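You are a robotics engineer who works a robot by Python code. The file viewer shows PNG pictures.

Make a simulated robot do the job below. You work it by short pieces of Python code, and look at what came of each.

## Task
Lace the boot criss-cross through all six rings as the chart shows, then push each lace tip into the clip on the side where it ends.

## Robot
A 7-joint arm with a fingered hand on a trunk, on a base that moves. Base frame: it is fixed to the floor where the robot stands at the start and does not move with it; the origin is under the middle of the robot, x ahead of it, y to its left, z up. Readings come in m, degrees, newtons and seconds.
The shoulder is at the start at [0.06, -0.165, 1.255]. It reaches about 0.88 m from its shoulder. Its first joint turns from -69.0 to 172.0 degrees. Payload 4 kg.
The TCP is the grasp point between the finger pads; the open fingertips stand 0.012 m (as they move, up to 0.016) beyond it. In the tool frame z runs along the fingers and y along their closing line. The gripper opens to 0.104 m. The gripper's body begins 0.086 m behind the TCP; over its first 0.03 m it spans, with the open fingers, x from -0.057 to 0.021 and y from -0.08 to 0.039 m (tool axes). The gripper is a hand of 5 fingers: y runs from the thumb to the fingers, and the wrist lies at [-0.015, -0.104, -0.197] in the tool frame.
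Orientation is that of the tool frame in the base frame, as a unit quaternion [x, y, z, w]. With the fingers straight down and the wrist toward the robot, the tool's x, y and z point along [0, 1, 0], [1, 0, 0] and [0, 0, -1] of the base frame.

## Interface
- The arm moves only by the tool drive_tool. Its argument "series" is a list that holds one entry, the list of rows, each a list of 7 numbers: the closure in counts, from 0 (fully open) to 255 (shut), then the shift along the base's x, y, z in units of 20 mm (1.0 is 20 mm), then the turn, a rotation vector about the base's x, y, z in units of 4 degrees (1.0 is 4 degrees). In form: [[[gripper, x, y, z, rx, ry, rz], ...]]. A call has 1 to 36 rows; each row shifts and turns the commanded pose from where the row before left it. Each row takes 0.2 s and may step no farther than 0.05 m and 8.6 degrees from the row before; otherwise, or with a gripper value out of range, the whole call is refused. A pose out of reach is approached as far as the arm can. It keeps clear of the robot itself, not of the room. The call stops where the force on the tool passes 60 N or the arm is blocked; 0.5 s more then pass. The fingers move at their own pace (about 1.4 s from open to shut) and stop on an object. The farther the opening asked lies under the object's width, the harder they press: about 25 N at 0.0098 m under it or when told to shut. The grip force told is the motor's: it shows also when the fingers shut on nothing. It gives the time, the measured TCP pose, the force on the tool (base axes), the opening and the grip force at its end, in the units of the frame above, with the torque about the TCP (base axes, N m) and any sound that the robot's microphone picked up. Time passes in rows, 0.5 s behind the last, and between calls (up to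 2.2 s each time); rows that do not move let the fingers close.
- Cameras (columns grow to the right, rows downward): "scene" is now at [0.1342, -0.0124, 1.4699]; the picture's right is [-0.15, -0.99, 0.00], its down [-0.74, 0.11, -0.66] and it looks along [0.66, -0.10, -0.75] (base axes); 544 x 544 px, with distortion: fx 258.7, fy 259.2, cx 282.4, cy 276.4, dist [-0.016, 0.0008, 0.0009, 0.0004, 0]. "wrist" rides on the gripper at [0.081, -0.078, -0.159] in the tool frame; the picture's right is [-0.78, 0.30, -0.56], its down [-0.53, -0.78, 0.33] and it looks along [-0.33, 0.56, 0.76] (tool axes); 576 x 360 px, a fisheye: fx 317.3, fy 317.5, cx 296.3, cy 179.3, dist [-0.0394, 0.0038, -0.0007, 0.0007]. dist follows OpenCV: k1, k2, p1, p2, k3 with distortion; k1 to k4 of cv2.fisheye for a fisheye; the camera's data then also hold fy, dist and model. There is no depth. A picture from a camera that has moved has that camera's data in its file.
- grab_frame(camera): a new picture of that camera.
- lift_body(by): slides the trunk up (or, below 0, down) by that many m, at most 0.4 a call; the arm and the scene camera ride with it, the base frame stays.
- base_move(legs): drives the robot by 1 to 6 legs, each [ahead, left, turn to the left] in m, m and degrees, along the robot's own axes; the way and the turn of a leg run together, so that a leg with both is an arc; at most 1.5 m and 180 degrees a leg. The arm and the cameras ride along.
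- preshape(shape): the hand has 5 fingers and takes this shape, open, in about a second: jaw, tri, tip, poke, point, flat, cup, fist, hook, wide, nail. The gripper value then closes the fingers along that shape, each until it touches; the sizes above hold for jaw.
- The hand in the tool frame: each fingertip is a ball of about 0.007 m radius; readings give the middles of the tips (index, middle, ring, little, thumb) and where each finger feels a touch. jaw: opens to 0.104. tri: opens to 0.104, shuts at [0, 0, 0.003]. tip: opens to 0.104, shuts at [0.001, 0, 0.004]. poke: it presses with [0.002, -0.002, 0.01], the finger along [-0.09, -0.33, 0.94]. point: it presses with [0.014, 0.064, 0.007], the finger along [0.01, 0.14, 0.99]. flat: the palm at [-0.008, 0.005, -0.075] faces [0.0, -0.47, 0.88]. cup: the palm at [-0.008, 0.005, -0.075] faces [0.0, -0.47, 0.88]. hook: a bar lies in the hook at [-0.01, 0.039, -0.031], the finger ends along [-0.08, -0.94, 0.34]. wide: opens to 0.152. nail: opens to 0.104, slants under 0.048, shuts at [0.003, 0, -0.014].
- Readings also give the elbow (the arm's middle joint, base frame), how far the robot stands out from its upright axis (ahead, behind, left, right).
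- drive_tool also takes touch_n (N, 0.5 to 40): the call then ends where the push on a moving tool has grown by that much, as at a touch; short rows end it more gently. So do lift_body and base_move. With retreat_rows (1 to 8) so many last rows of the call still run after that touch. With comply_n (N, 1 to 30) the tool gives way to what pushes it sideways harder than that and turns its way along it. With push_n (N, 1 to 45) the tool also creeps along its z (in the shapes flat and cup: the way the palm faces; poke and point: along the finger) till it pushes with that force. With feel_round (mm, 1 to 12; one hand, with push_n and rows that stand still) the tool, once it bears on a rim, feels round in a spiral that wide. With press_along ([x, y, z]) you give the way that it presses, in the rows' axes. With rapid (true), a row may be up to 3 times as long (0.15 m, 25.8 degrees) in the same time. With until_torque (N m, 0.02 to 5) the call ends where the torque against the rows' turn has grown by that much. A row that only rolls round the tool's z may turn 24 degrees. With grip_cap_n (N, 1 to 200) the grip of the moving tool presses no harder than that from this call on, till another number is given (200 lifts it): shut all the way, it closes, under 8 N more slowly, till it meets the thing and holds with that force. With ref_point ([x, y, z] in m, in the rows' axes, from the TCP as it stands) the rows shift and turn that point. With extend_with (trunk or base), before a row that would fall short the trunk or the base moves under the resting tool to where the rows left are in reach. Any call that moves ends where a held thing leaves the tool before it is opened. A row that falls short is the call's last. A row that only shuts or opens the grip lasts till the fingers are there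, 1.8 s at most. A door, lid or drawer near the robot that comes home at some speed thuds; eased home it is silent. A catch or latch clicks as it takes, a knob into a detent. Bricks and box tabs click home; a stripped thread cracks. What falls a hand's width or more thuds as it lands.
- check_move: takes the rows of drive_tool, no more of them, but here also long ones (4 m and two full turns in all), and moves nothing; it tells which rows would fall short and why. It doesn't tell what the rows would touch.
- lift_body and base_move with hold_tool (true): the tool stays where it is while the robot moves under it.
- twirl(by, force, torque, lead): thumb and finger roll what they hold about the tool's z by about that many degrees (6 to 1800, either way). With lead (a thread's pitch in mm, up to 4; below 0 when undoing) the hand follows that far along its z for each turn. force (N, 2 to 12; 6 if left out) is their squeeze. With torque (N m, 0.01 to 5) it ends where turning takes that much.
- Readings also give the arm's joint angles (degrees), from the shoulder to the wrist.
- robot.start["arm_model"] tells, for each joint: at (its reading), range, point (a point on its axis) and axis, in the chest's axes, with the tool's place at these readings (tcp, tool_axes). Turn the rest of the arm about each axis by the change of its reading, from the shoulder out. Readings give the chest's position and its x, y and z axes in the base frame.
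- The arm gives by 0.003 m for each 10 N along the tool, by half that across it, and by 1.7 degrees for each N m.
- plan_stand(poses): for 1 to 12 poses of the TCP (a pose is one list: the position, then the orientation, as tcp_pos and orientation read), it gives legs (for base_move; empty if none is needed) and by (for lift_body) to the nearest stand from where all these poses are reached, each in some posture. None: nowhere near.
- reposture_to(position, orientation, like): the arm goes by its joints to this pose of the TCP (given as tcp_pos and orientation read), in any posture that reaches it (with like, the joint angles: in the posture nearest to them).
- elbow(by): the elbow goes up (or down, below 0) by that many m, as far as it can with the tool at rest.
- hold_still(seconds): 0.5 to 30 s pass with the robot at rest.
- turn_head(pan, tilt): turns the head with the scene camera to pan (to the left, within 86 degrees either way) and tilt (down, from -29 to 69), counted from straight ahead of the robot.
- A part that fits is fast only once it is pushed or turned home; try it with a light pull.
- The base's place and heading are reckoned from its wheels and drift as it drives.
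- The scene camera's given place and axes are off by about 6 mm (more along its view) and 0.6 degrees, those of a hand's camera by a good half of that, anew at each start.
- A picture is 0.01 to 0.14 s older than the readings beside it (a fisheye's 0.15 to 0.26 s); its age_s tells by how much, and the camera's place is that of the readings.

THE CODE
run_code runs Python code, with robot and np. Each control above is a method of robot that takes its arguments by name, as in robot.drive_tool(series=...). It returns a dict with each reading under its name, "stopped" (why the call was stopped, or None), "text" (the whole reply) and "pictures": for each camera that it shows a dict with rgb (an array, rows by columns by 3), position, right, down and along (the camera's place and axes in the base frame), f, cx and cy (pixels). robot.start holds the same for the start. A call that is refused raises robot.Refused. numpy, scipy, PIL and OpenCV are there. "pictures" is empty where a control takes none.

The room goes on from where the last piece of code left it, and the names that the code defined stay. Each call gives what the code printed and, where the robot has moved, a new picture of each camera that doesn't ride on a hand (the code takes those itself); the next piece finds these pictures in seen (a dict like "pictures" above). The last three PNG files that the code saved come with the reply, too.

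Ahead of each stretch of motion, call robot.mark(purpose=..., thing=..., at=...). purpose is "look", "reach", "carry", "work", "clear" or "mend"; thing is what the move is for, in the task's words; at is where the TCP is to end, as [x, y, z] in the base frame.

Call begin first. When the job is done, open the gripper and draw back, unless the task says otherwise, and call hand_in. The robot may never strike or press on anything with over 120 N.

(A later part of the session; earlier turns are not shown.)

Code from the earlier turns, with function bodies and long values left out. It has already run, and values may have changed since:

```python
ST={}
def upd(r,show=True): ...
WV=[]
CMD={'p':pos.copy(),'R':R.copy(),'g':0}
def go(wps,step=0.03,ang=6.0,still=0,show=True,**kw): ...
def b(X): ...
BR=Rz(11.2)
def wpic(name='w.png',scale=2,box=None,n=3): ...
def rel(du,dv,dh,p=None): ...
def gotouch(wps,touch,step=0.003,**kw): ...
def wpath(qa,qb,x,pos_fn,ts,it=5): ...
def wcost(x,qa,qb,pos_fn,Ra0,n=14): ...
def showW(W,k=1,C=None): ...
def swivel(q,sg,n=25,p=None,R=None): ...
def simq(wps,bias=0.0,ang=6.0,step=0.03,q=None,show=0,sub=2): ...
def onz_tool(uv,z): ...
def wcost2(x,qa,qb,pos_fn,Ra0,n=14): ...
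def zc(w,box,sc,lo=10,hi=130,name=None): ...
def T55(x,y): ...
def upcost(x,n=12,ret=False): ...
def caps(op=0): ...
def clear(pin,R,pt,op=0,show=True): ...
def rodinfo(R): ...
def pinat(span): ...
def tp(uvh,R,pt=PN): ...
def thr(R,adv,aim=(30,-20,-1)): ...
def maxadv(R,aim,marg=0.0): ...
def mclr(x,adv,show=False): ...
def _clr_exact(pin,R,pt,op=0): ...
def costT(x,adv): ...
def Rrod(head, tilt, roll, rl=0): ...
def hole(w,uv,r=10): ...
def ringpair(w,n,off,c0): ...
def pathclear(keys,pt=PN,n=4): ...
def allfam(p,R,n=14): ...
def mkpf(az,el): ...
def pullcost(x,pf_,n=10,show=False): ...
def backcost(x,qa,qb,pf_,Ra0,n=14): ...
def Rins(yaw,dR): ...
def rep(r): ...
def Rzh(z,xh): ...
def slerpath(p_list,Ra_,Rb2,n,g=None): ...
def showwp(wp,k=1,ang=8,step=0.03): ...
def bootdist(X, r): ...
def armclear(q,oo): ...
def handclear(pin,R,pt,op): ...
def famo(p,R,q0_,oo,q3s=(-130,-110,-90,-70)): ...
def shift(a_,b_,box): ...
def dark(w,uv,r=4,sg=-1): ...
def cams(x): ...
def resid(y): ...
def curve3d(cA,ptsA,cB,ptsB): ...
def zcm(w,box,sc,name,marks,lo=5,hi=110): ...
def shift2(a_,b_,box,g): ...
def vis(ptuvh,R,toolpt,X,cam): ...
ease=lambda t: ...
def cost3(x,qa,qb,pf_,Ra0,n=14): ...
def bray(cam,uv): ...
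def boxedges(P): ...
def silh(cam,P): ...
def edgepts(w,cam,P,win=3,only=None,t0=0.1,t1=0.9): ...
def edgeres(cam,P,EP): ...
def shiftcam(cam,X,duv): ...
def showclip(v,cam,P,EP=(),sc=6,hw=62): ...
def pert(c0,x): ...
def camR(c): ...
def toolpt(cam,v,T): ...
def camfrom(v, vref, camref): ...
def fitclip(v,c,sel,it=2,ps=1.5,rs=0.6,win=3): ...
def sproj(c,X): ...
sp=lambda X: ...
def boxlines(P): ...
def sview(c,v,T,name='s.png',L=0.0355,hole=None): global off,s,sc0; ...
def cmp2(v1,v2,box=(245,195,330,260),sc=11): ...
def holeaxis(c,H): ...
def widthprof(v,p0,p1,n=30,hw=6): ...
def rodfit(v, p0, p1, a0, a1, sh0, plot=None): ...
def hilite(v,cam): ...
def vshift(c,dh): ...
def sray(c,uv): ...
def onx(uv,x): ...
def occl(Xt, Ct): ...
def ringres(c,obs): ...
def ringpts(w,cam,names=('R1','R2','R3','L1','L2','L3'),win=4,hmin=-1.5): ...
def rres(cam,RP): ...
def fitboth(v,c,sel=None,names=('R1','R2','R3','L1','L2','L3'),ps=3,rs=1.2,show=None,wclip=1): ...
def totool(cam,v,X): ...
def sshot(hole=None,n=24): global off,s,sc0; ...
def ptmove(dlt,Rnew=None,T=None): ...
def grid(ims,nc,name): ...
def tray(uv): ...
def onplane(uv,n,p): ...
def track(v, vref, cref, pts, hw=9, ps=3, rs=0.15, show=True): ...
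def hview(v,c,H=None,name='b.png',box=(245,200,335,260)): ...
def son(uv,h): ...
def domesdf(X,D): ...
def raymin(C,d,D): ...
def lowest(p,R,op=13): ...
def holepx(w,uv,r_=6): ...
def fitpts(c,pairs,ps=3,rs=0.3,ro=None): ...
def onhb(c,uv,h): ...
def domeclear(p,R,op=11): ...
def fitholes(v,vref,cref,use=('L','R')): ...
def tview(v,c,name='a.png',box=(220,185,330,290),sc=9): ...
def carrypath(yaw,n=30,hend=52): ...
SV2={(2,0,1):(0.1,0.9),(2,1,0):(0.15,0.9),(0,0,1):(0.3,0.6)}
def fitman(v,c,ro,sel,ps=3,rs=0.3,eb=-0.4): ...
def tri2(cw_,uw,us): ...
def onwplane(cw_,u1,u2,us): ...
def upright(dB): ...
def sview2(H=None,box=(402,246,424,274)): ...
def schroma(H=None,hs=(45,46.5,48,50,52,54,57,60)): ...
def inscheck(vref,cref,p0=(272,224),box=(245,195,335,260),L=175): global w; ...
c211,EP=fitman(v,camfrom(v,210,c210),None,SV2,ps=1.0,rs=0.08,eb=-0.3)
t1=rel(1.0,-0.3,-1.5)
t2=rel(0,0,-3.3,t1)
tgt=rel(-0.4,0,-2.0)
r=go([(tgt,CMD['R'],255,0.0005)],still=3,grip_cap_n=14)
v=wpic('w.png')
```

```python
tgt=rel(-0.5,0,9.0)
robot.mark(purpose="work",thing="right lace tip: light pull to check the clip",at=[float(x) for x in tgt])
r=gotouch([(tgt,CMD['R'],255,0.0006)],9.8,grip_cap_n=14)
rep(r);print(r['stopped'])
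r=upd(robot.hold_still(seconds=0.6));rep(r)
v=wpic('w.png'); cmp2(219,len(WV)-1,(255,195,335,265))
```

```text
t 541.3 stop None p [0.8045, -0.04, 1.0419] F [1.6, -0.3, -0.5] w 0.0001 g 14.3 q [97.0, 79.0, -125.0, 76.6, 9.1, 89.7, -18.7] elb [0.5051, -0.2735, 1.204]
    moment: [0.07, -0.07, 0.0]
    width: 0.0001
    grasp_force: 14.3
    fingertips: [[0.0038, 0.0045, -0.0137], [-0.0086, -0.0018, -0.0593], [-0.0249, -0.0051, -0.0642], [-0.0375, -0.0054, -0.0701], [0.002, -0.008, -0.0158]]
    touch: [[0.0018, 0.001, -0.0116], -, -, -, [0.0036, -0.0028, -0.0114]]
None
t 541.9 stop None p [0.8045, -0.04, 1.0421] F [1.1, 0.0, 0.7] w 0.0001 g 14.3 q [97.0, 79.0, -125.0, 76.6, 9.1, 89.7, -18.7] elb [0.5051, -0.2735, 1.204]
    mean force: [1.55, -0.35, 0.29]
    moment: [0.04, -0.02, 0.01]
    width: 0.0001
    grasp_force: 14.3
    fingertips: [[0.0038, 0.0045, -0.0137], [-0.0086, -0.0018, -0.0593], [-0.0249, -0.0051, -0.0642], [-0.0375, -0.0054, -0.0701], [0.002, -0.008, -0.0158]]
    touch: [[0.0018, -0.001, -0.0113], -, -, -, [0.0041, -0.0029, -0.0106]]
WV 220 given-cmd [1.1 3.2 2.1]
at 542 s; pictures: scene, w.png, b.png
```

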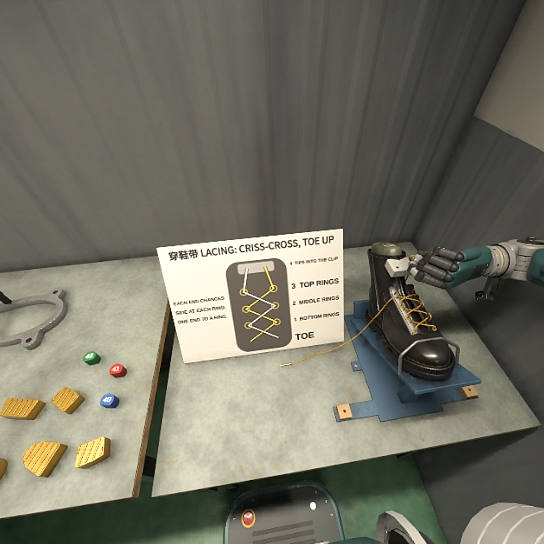

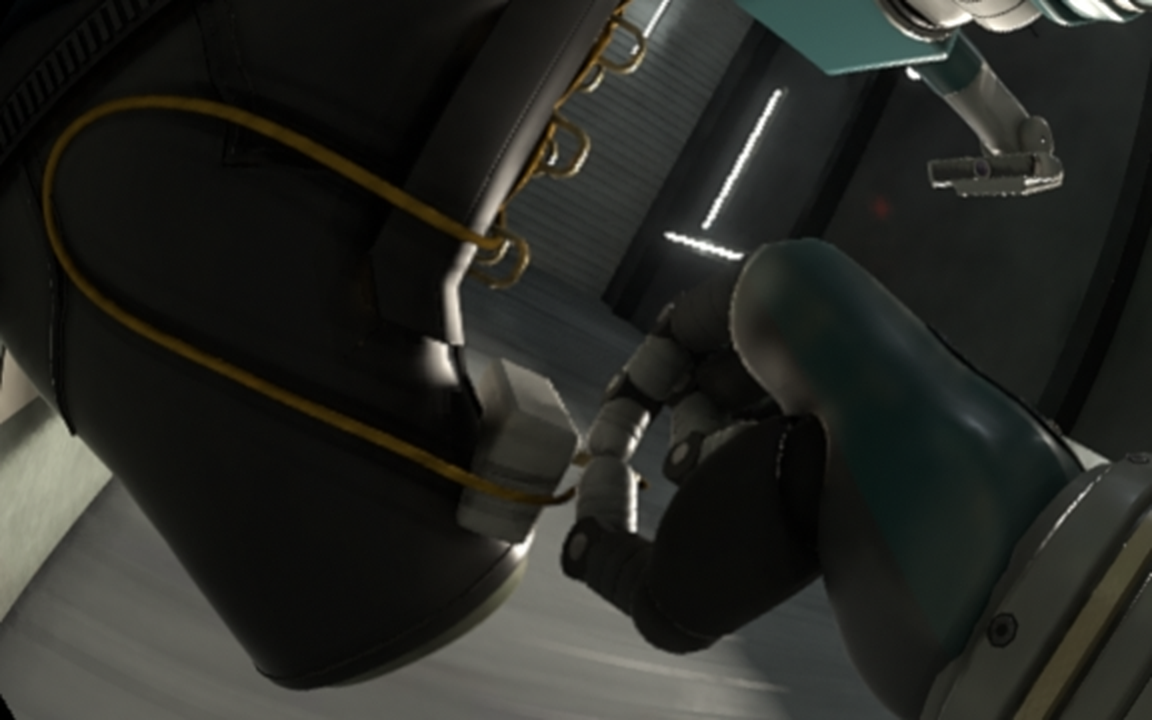

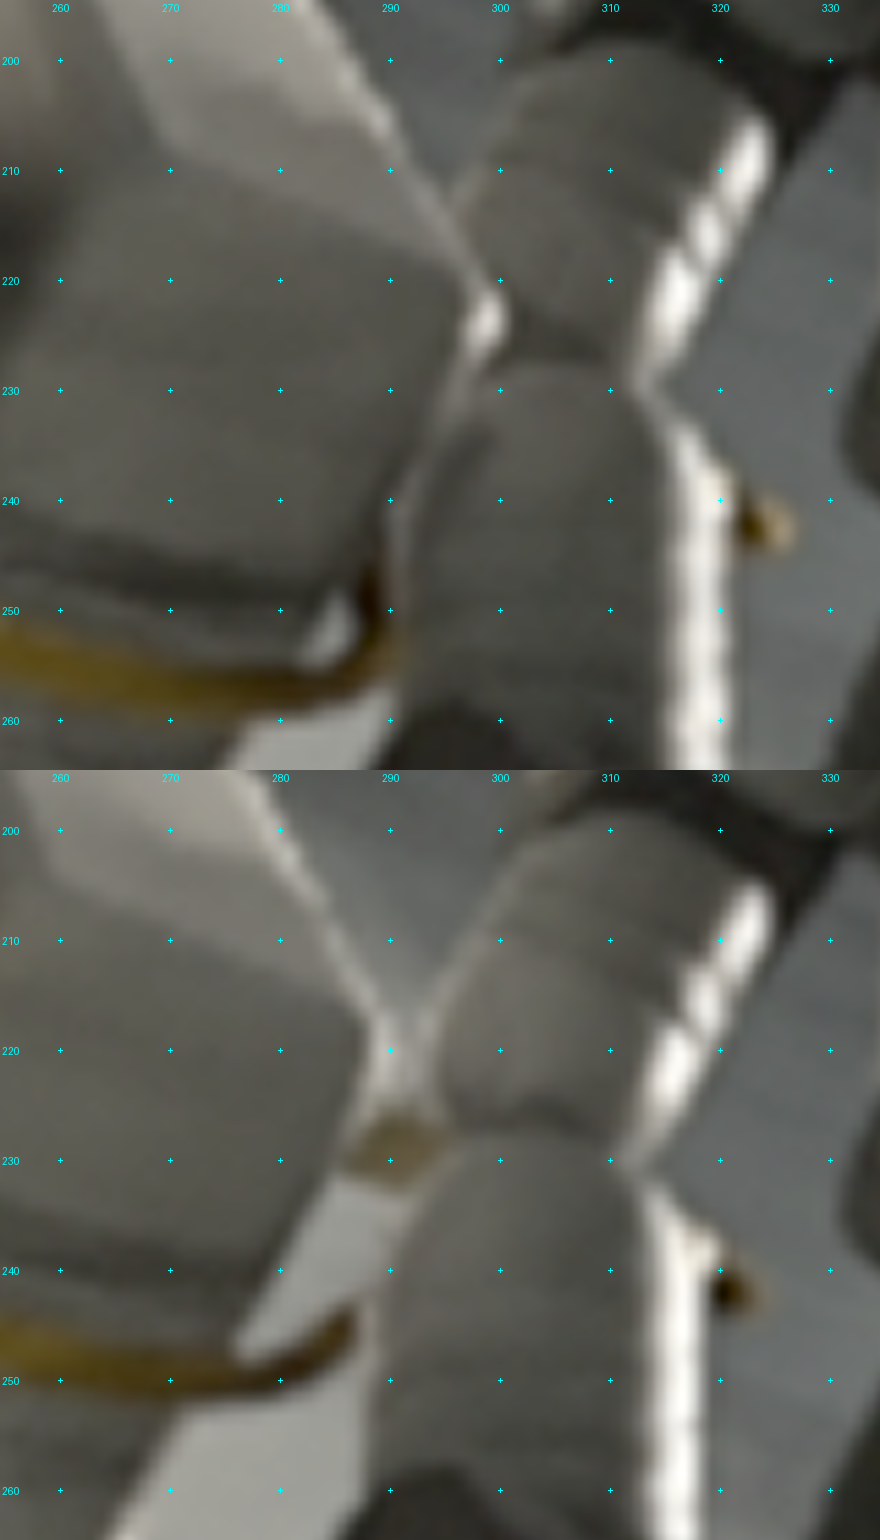

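```python
tgt=rel(0.6,0,3.0)
robot.mark(purpose="work",thing="right lace tip: light pull to check the clip",at=[float(x) for x in tgt])
r=gotouch([(tgt,CMD['R'],255,0.0005)],2.5,grip_cap_n=14)
rep(r);print(r['stopped'])
r=upd(robot.hold_still(seconds=0.6));rep(r)
v=wpic('w.png'); cmp2(220,len(WV)-1,(255,195,335,265))
```

```text
t 543.5 stop None p [0.8045, -0.0397, 1.0466] F [0.1, -0.3, -0.4] w 0.0001 g 13.9 q [97.4, 78.9, -124.7, 76.5, 9.0, 89.7, -17.9] elb [0.5051, -0.2735, 1.204]
    moment: [-0.01, 0.01, -0.01]
    width: 0.0001
    grasp_force: 13.9
    fingertips: [[0.0038, 0.0045, -0.0137], [-0.0086, -0.0018, -0.0593], [-0.0249, -0.0051, -0.0642], [-0.0375, -0.0054, -0.0701], [0.0018, -0.0069, -0.0165]]
    touch: [[0.0026, -0.0001, -0.0109], -, -, -, [0.0044, -0.0035, -0.0106]]
None
t 544.1 stop None p [0.8045, -0.0398, 1.0466] F [0.5, 0.4, -0.2] w 0.0001 g 13.9 q [97.4, 78.9, -124.7, 76.5, 9.0, 89.7, -17.9] elb [0.5051, -0.2735, 1.204]
    mean force: [-0.48, 0.15, 0.02]
    moment: [0.02, 0.03, 0.01]
    width: 0.0001
    grasp_force: 13.9
    fingertips: [[0.0038, 0.0045, -0.0137], [-0.0086, -0.0018, -0.0593], [-0.0249, -0.0051, -0.0642], [-0.0375, -0.0054, -0.0701], [0.0018, -0.0069, -0.0165]]
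    touch: [[0.0019, 0.0006, -0.0107], -, -, -, [0.0036, -0.003, -0.0112]]
WV 221 given-cmd [1.6 3.6 1.9]
at 544 s; pictures: scene, w.png, b.png
```

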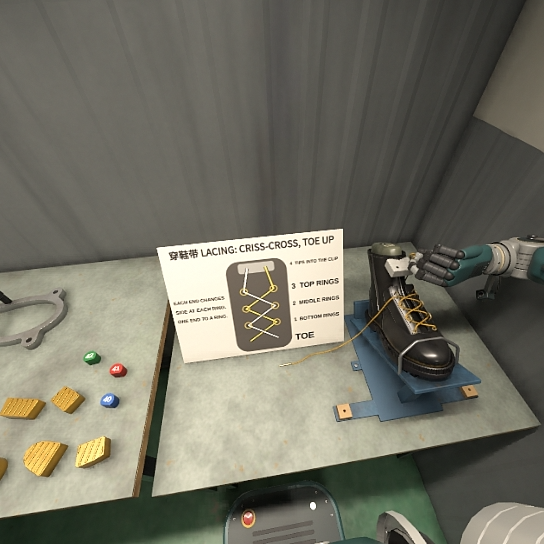

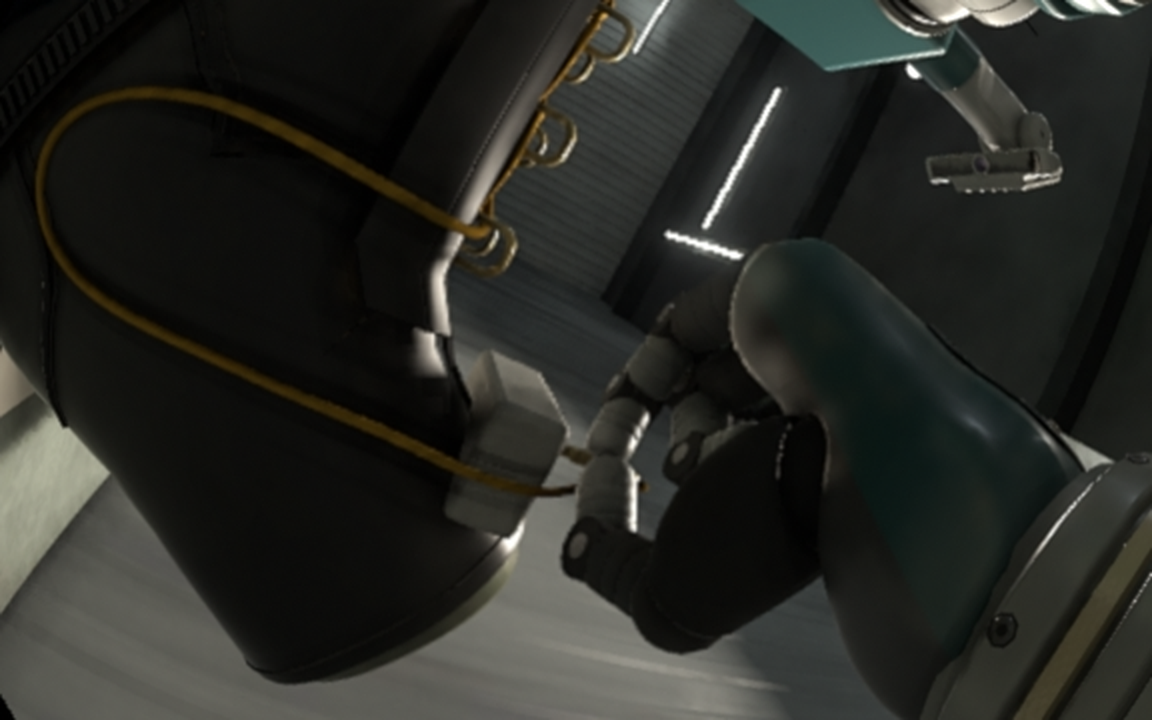

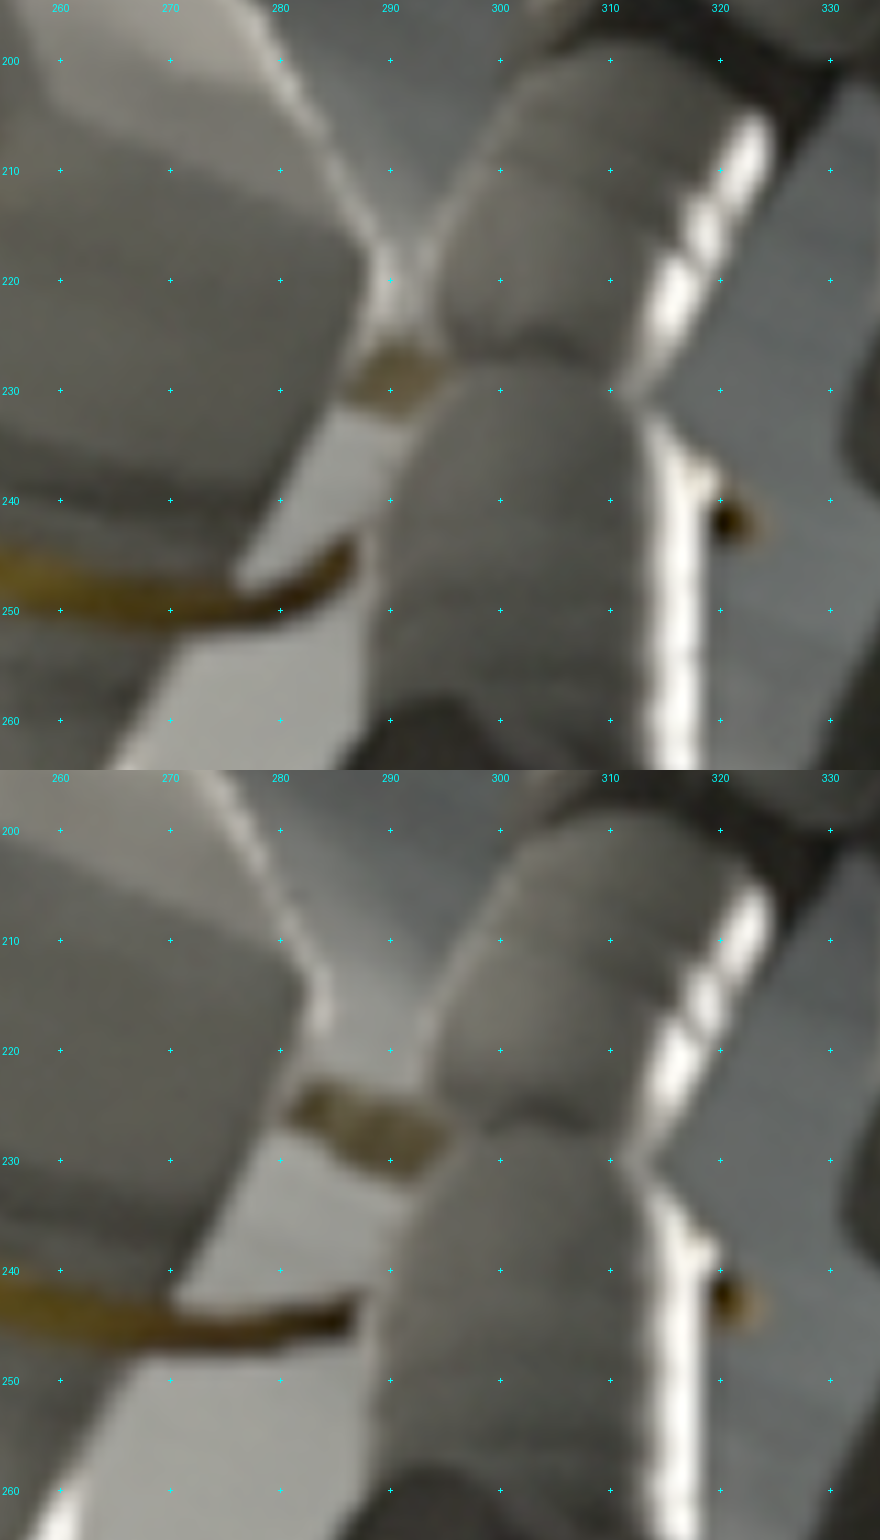

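```python
w=wpic(None,n=12);vv=len(WV)-1
CF={}
for k in list(range(211,vv+1)):
    try:
        CF[k],EP=fitman(k,camfrom(k,211,c211),None,SV2,ps=1.5,rs=0.25,eb=-0.3)
        print(k,'tcp',np.round(b(WV[k]['tcp']),1),'pinch',np.round(b(toolpt(CF[k],k,np.array([0.003,-0.001,-0.0112]))),1) )
    except Exception as e: print(k,e)
hview(vv,CF[vv])
sshot();sview2()
```

```text
WV 222 given-cmd [1.6 3.6 1.9]
[-0.05 -0.13 -0.04] [0.01 0.02 0.01] -0.34 cam [  19.2 -168.1  -17.6]  [-0.4 -0.2 -0.4 -0.2 -0.4 -0.5 -0.5 -0.2 -0.4 -0.2 -0.3 -0.6 -0.4]
211 tcp [77.2 -1.8 59.5] pinch [73.2 -9.3 59.2]
[-0.35 -0.25 -1.52] [0.04 0.02 0.03] -0.53 cam [  19.2 -168.5  -26.8]  [ 1.  -1.2  1.2 -2.9 -0.6 -0.6 -0.4 -0.3 -0.5 -1.8 -0.1 -0.3 -0.4 -1.2 -2.7]
212 tcp [76.9 -1.4 55.1] pinch [72.6 -9.8 50.7]
[ 0.57 -0.38 -0.25] [0.02 0.03 0.01] -0.37 cam [  18.8 -170.   -28.2]  [ 0.9 -1.4 -1.5  0.7 -0.5 -0.3 -0.2 -0.3 -0.4 -0.7  0.  -0.3 -0.3 -0.5 -1. ]
213 tcp [76.9 -1.9 52.1] pinch [ 72.2 -11.4  49.4]
[ 0.23 -0.33 -2.2 ] [0.04 0.09 0.06] -0.49 cam [  17.9 -169.5  -26.1]  [-3.7 -0.2 -0.6  0.2 -0.6 -0.5 -0.4 -0.4 -0.6 -0.6 -0.3 -0.3 -0.5 -0.7 -0.9]
214 tcp [77.2 -2.7 52.7] pinch [ 71.6 -10.9  51.3]
[-0.3  -0.33 -0.2 ] [0.03 0.12 0.05] -0.45 cam [  17.6 -169.5  -22.7]  [-1.7 -1.6  1.   0.8 -0.7 -0.3 -0.3 -0.5 -0.6 -0.4 -0.2 -0.2 -0.6 -0.6 -0.7]
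215 tcp [76.2 -2.7 55.5] pinch [ 71.3 -10.9  54.6]
[-0.73 -0.4  -0.27] [0.01 0.05 0.05] -0.53 cam [  17.6 -169.6  -21.8]  [-0.6 -0.6 -0.9  2.1 -0.5 -0.8 -0.5 -0.4 -0.5 -0.6 -0.4 -0.4 -0.6 -0.8 -0.6]
216 tcp [76.2 -2.7 55.9] pinch [ 71.2 -10.9  55.5]
[-0.3  -0.19 -0.57] [ 0.02 -0.    0.01] -0.44 cam [  19.2 -169.7  -27. ]  [ 1.1 -1.3  1.6 -2.6 -0.4 -0.5 -0.4 -0.2 -0.3 -1.5 -0.1 -0.4 -0.4 -0.4 -2.7]
217 tcp [76.3 -1.9 53.8] pinch [ 72.6 -11.   50.4]
[ 0.04 -0.75  1.45] [0.01 0.05 0.02] -0.39 cam [  18.7 -170.3  -28.1]  [-0.6 -0.3 -1.1  2.2 -0.4 -0.2 -0.3 -0.4 -0.3 -0.9 -0.  -0.2 -0.3 -0.5 -1.4]
218 tcp [76.5 -3.8 51.4] pinch [ 72.2 -11.6  49.2]
[ 0.05 -0.98  0.07] [0.   0.   0.04] -0.56 cam [  18.  -170.3  -31.7]  [-1.4  0.2 -0.4 -0.4 -0.6 -0.7 -0.5 -1.1 -0.4 -0.5 -0.5 -1.6]
219 tcp [76.7 -2.1 50.1] pinch [ 71.7 -11.8  45.8]
[ 0.22 -0.44  0.11] [0.01 0.07 0.03] -0.39 cam [  17.3 -169.8  -22.3]  [-0.8 -0.8  1.7 -0.2 -0.3 -0.5 -0.5 -0.3 -0.3 -0.5 -0.2 -0.3 -0.5 -0.6 -0.4]
220 tcp [76.4 -2.  55.5] pinch [ 71.4 -11.3  54.9]
[ 0.52 -0.58  1.24] [0.02 0.06 0.  ] -0.33 cam [  18.4 -170.2  -17.8]  [-0.4 -0.3 -0.6 -0.  -0.2 -0.5 -0.5 -0.2 -0.2 -0.4 -0.1 -0.2 -0.1 -0.4 -0.5 -0.7]
221 tcp [76.5 -1.8 60. ] pinch [ 72.4 -11.4  59.1]
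[ 0.53 -0.55  1.24] [0.02 0.06 0.  ] -0.32 cam [  18.4 -170.2  -17.8]  [-0.4 -0.3 -0.5 -0.1 -0.2 -0.4 -0.5 -0.2 -0.2 -0.4 -0.1 -0.2 -0.1 -0.4 -0.5 -0.7]
222 tcp [76.5 -1.8 60. ] pinch [ 72.4 -11.4  59.1]
off [-0.3758 -0.4633]
at 544 s; pictures: b.png, s.png
```

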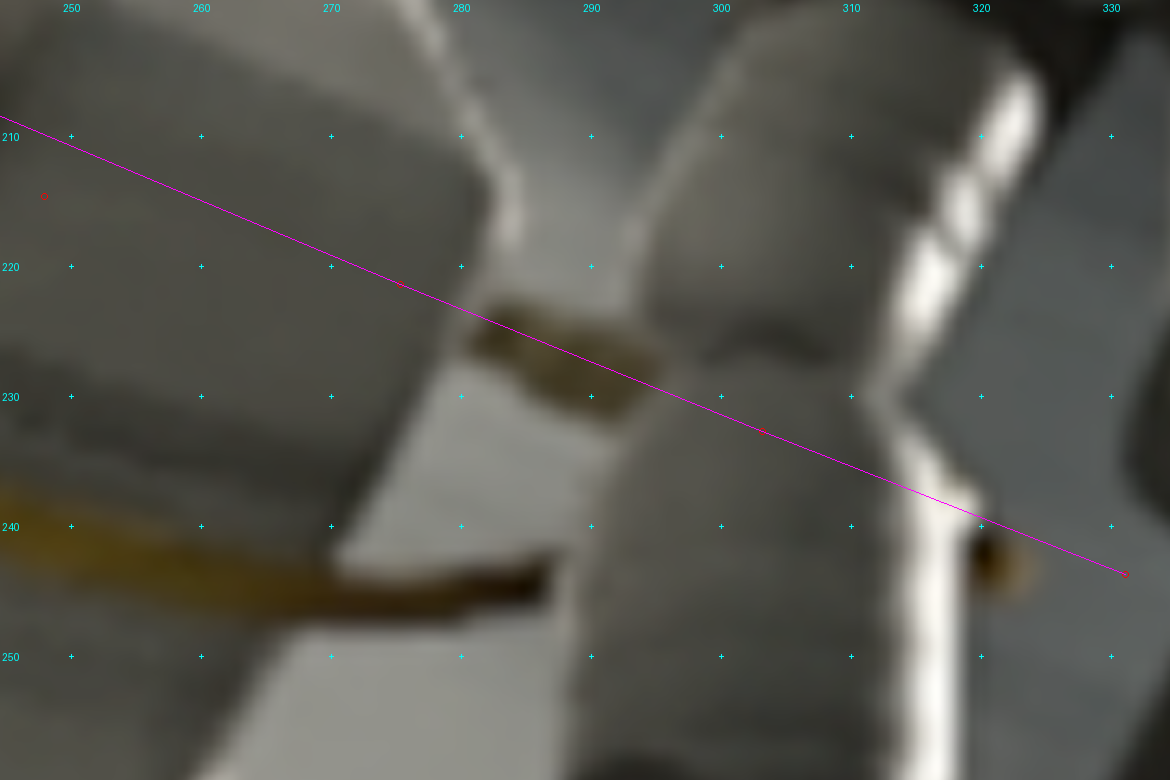

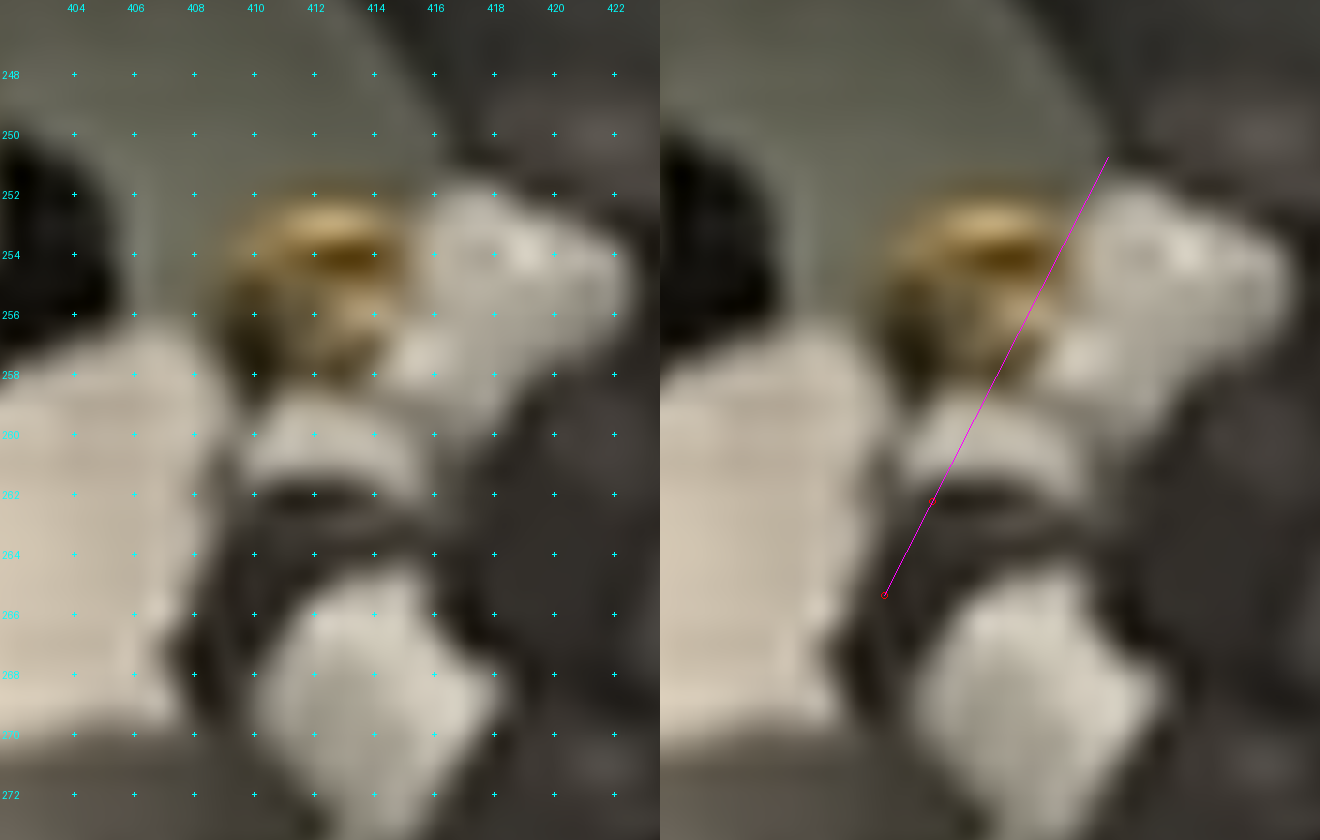

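```python
for k in range(209,223): print(k,np.round(b(WV[k]['cmd'][0]),1),np.round(b(WV[k]['tcp']),1))
tgt=rel(-0.3,0,-4.5)
robot.mark(purpose="work",thing="right lace tip into its clip",at=[float(x) for x in tgt])
r=go([(tgt,CMD['R'],255,0.001)],still=3,grip_cap_n=14)
rep(r)
v=wpic(None,n=6); cmp2(222,len(WV)-1,(255,195,335,265))
```

```text
209 [78.3 -3.4 63. ] [78.3 -1.  63.3]
210 [76.2 -5.8 55.5] [75.  -3.7 57.2]
211 [78.1 -3.6 58.5] [77.2 -1.8 59.5]
212 [77.8 -4.  51.5] [76.9 -1.4 55.1]
213 [76.5 -5.4 49. ] [76.9 -1.9 52.1]
214 [76.2 -4.9 52.8] [77.2 -2.7 52.7]
215 [76.4 -4.9 54.1] [76.2 -2.7 55.5]
216 [76.8 -4.9 55.1] [76.2 -2.7 55.9]
217 [77.8 -5.2 50.3] [76.3 -1.9 53.8]
218 [77.  -5.2 47.1] [76.5 -3.8 51.4]
219 [76.6 -5.2 45.1] [76.7 -2.1 50.1]
220 [76.1 -5.2 54.1] [76.4 -2.  55.5]
221 [76.7 -5.2 57.1] [76.5 -1.8 60. ]
222 [76.7 -5.2 57.1] [76.5 -1.8 60. ]
t 545.8 stop None p [0.8043, -0.0394, 1.0436] F [0.4, -0.1, 4.4] w 0.0001 g 13.9 q [96.9, 78.8, -124.7, 76.4, 9.1, 89.8, -18.5] elb [0.5059, -0.2745, 1.2059]
  err mm [-0.8  3.8  4.4] deg [ 0.2  -0.85  0.03]
    mean force: [0.48, 0.54, 3.95]
    moment: [-0.01, 0.02, 0.01]
    width: 0.0001
    grasp_force: 13.9
    fingertips: [[0.0038, 0.0045, -0.0137], [-0.0086, -0.0018, -0.0593], [-0.0249, -0.0051, -0.0642], [-0.0375, -0.0054, -0.0701], [0.0018, -0.0069, -0.0165]]
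    touch: [[0.0013, 0.0006, -0.0113], -, -, -, [0.0046, -0.0032, -0.0114]]
WV 223 given-cmd [0.8 4.1 5.8]
at 546 s; pictures: scene, b.png
```

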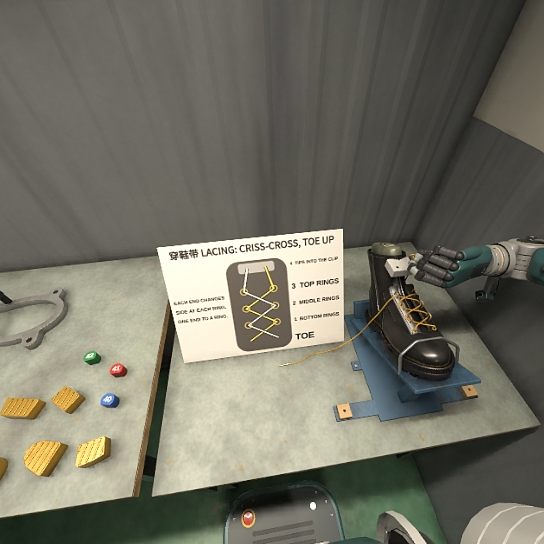

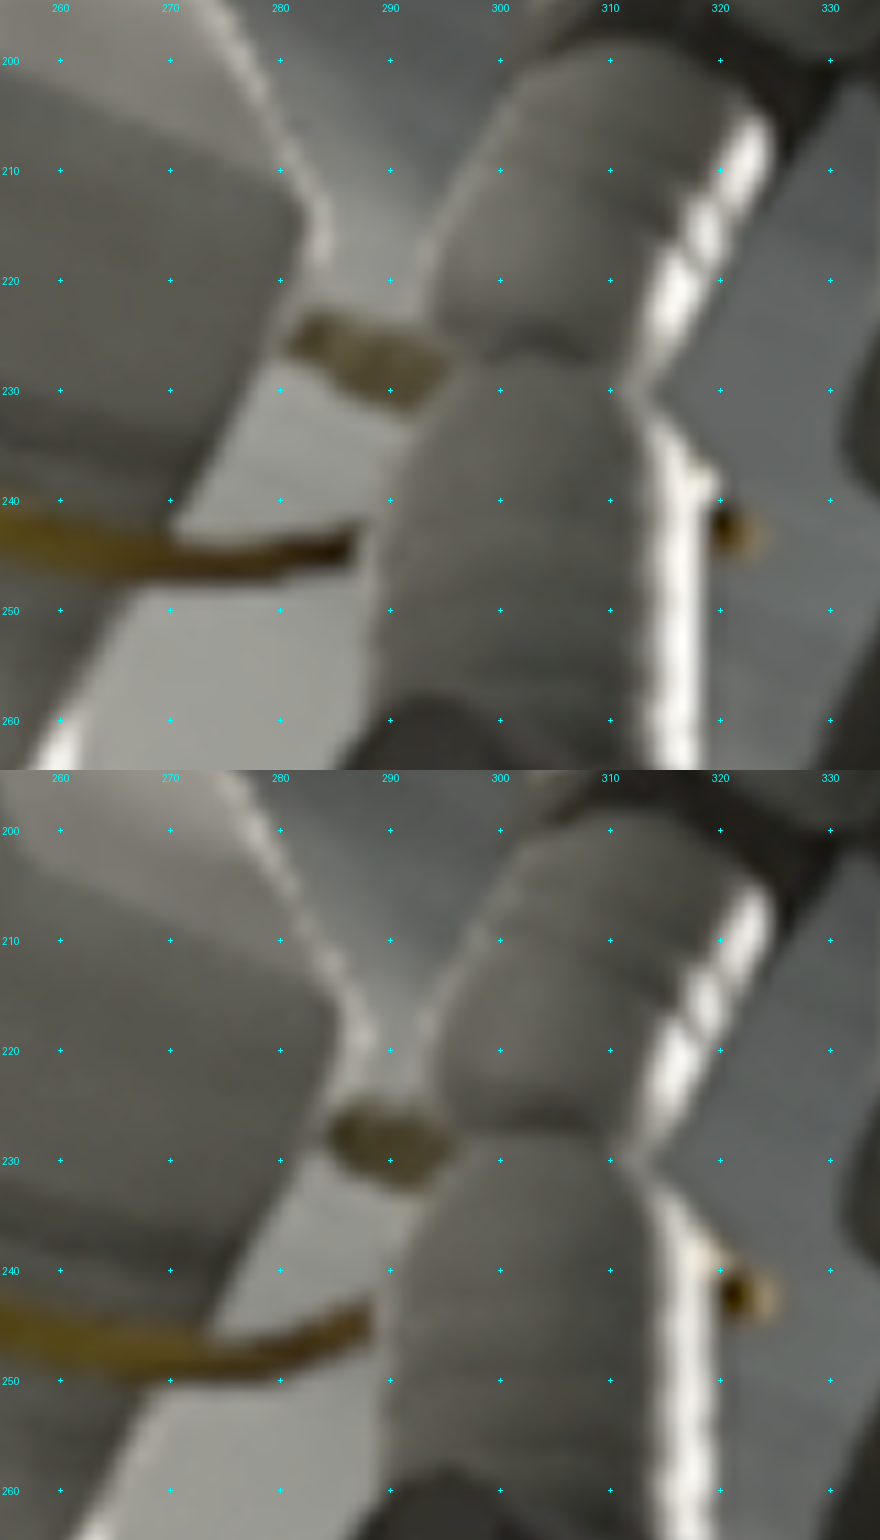

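```python
def meanF(r): return np.array(r['mean force']) if 'mean force' in r else np.array(r['contact_force'])
print([k for k in r.keys()])
tgt=rel(0.1,0,-2.5)
robot.mark(purpose="work",thing="right lace tip into its clip",at=[float(x) for x in rel(0,0,-5)])
r=go([(tgt,CMD['R'],255,0.0008)],still=3,grip_cap_n=14)
rep(r)
v=wpic(None,n=6); cmp2(223,len(WV)-1,(255,195,335,265))
```

```text
['stopped', 'text', 'time_s', 'tcp_pos', 'orientation', 'contact_force', 'mean force', 'moment', 'width', 'grasp_force', 'shape', 'fingertips', 'touch', 'joint angles', 'elbow', "joints allow a turn about the tool's z of", 'trunk travel left (down, up)', 'robot x, y, heading', 'stands out', 'chest position', 'chest axes', 'head pan, tilt', 'pictures']
t 547.3 stop None p [0.8049, -0.0415, 1.04] F [0.2, 1.1, 4.4] w 0.0001 g 13.6 q [96.2, 78.4, -124.8, 75.7, 9.5, 90.2, -19.0] elb [0.5075, -0.2748, 1.2035]
  err mm [-0.3  1.7  3.3] deg [ 0.27 -0.81  0.1 ]
    mean force: [-0.37, 1.0, 4.16]
    moment: [-0.02, 0.02, 0.0]
    width: 0.0001
    grasp_force: 13.6
    fingertips: [[0.0038, 0.0045, -0.0137], [-0.0086, -0.0018, -0.0593], [-0.0249, -0.0051, -0.0642], [-0.0375, -0.0054, -0.0701], [0.0013, -0.0063, -0.0162]]
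    touch: [[0.0024, -0.0004, -0.0109], -, -, -, [0.0025, -0.0029, -0.011]]
WV 224 given-cmd [0.7 2.7 3.9]
at 547 s; pictures: scene, b.png
```

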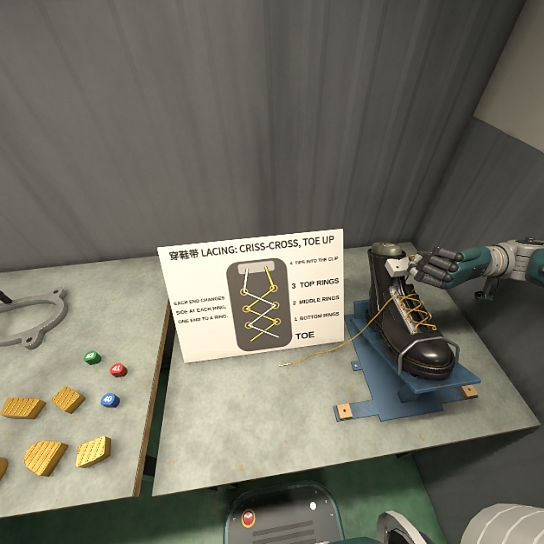

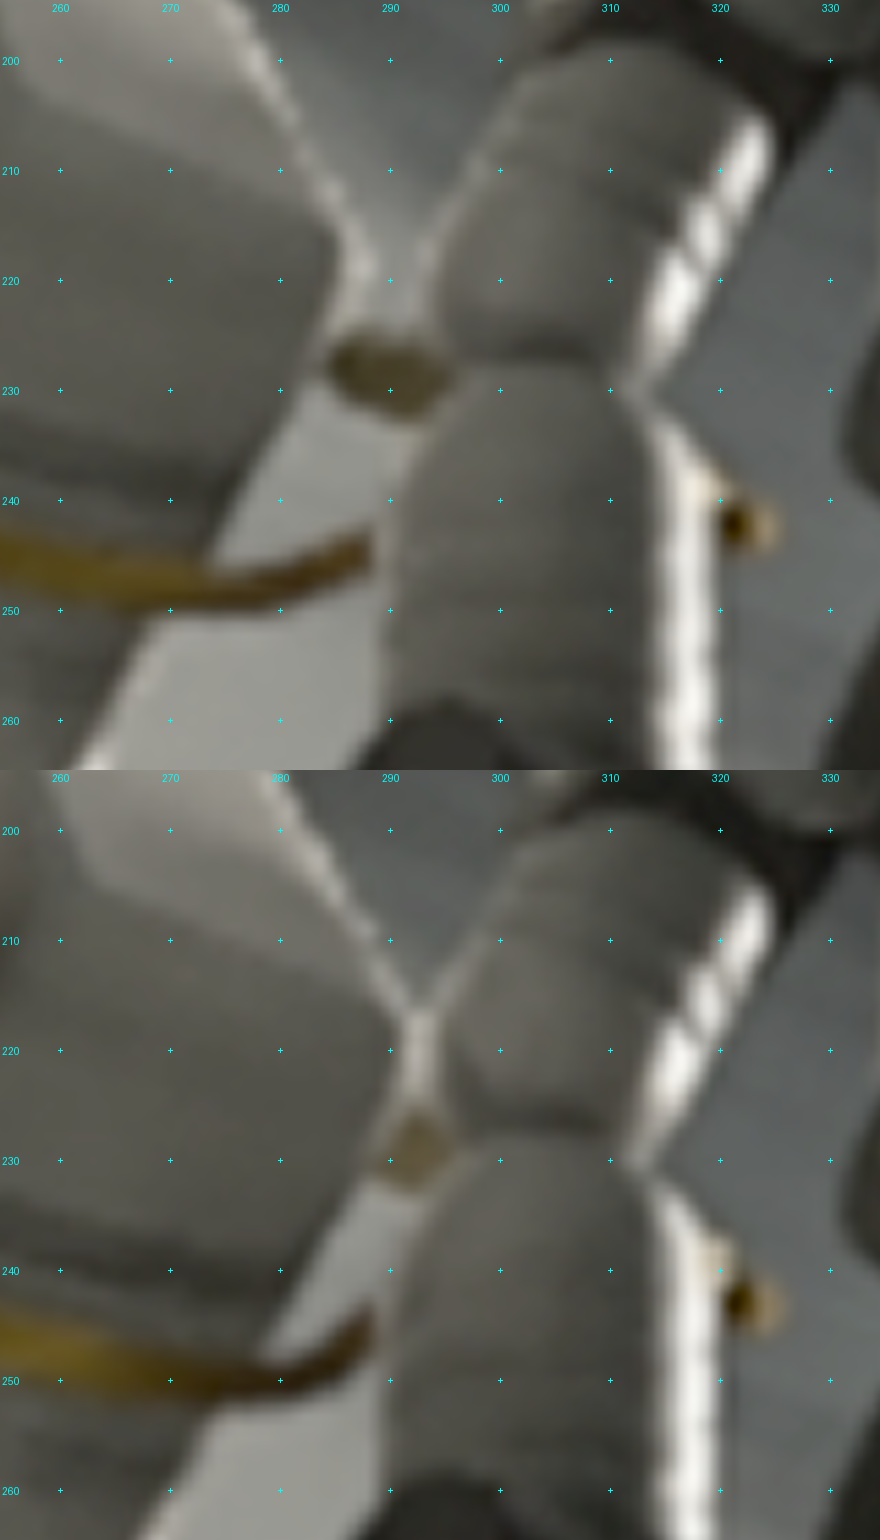

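```python
tgt=CMD['p']+np.array([-0.0002,0.0004,-0.002])
r=go([(tgt,CMD['R'],255,0.0007)],still=3,grip_cap_n=14)
rep(r)
v=wpic(None,n=6); cmp2(213,len(WV)-1,(255,195,335,265))
```

```text
t 548.6 stop None p [0.805, -0.0402, 1.0384] F [-1.1, -0.2, 4.6] w 0.0001 g 13.6 q [96.1, 78.4, -124.8, 75.8, 9.4, 90.1, -19.2] elb [0.5075, -0.2748, 1.2035]
  err mm [-0.   2.6  3.7] deg [ 0.15 -0.79 -0.  ]
    mean force: [0.28, 0.37, 3.69]
    moment: [-0.01, -0.04, -0.02]
    width: 0.0001
    grasp_force: 13.6
    fingertips: [[0.0038, 0.0045, -0.0137], [-0.0086, -0.0018, -0.0593], [-0.0249, -0.0051, -0.0642], [-0.0375, -0.0054, -0.0701], [0.0013, -0.0063, -0.0162]]
    touch: [[0.0024, 0.0001, -0.0102], -, -, -, [0.004, -0.0033, -0.0115]]
WV 225 given-cmd [0.5 2.5 4.3]
at 549 s; pictures: scene, b.png
```

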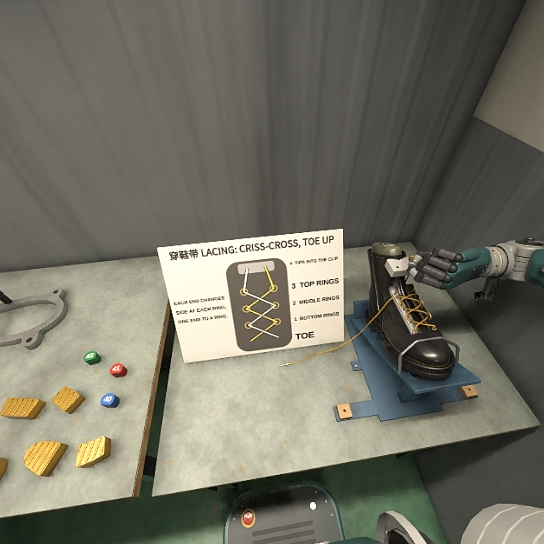

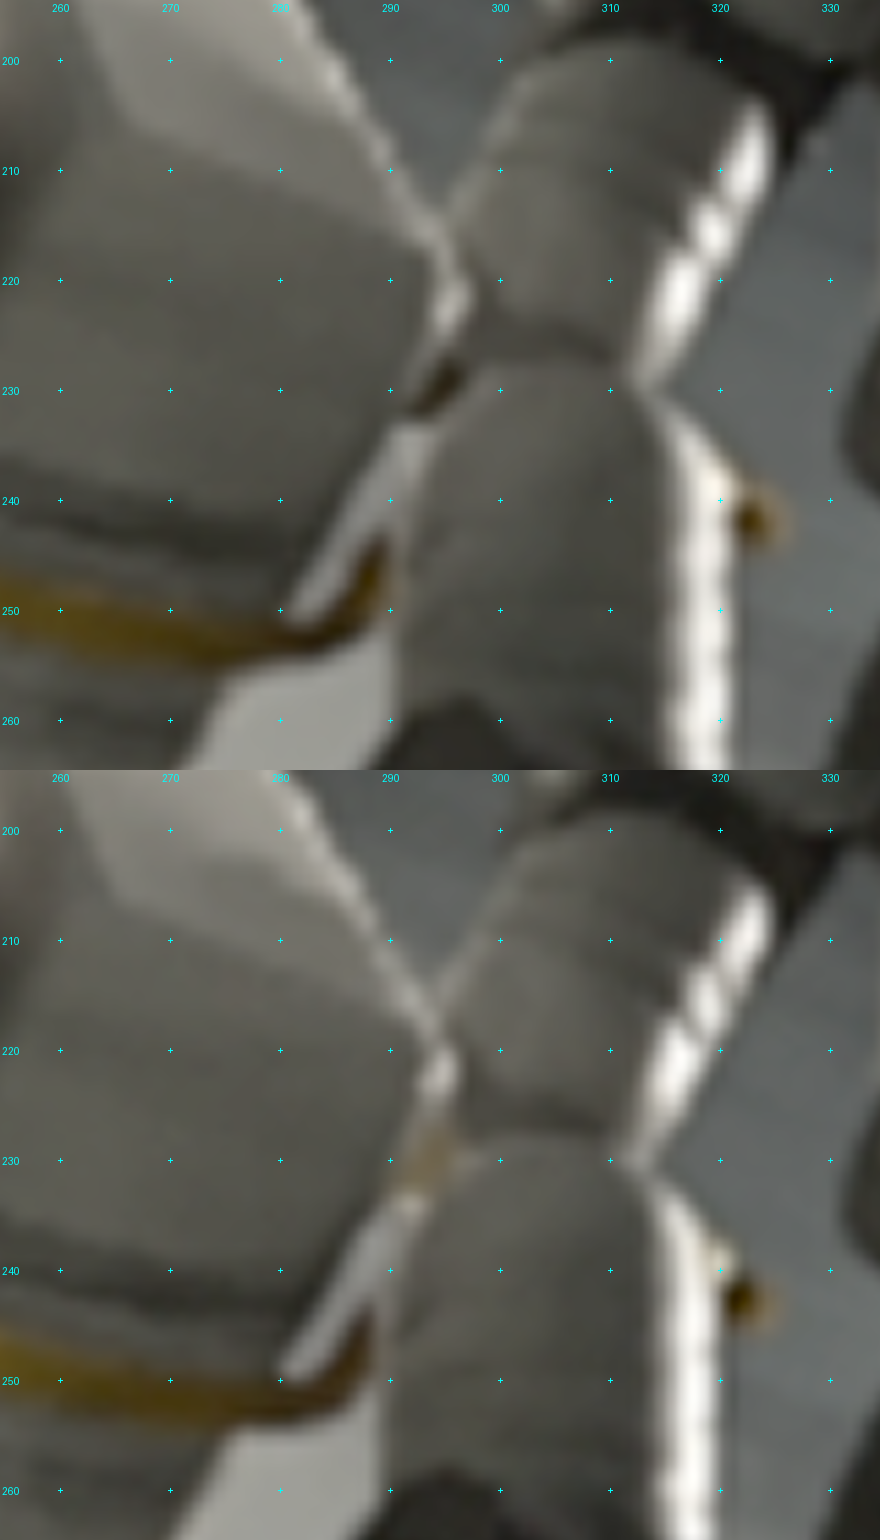

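```python
tgt=CMD['p']+np.array([0.0,0.0001,-0.002])
r=go([(tgt,CMD['R'],255,0.0007)],still=3,grip_cap_n=14)
rep(r)
v=wpic(None,n=6); cmp2(219,len(WV)-1,(255,195,335,265))
```

```text
t 549.9 stop None p [0.8035, -0.0404, 1.037] F [-0.1, -0.4, 5.9] w 0.0001 g 14.2 q [95.8, 78.3, -124.8, 75.7, 9.6, 90.1, -19.5] elb [0.5093, -0.2725, 1.204]
  err mm [-1.5  2.3  4.3] deg [ 0.15 -0.79 -0.  ]
    mean force: [0.06, -0.35, 5.36]
    moment: [-0.02, 0.0, 0.0]
    width: 0.0001
    grasp_force: 14.2
    fingertips: [[0.0038, 0.0045, -0.0137], [-0.0086, -0.0018, -0.0593], [-0.0249, -0.0051, -0.0642], [-0.0375, -0.0054, -0.0701], [0.0013, -0.0063, -0.0162]]
    touch: [[0.0023, 0.0009, -0.0101], -, -, -, [0.0043, -0.0029, -0.0106]]
WV 226 given-cmd [1.9 3.1 4.4]
at 550 s; pictures: scene, b.png
```

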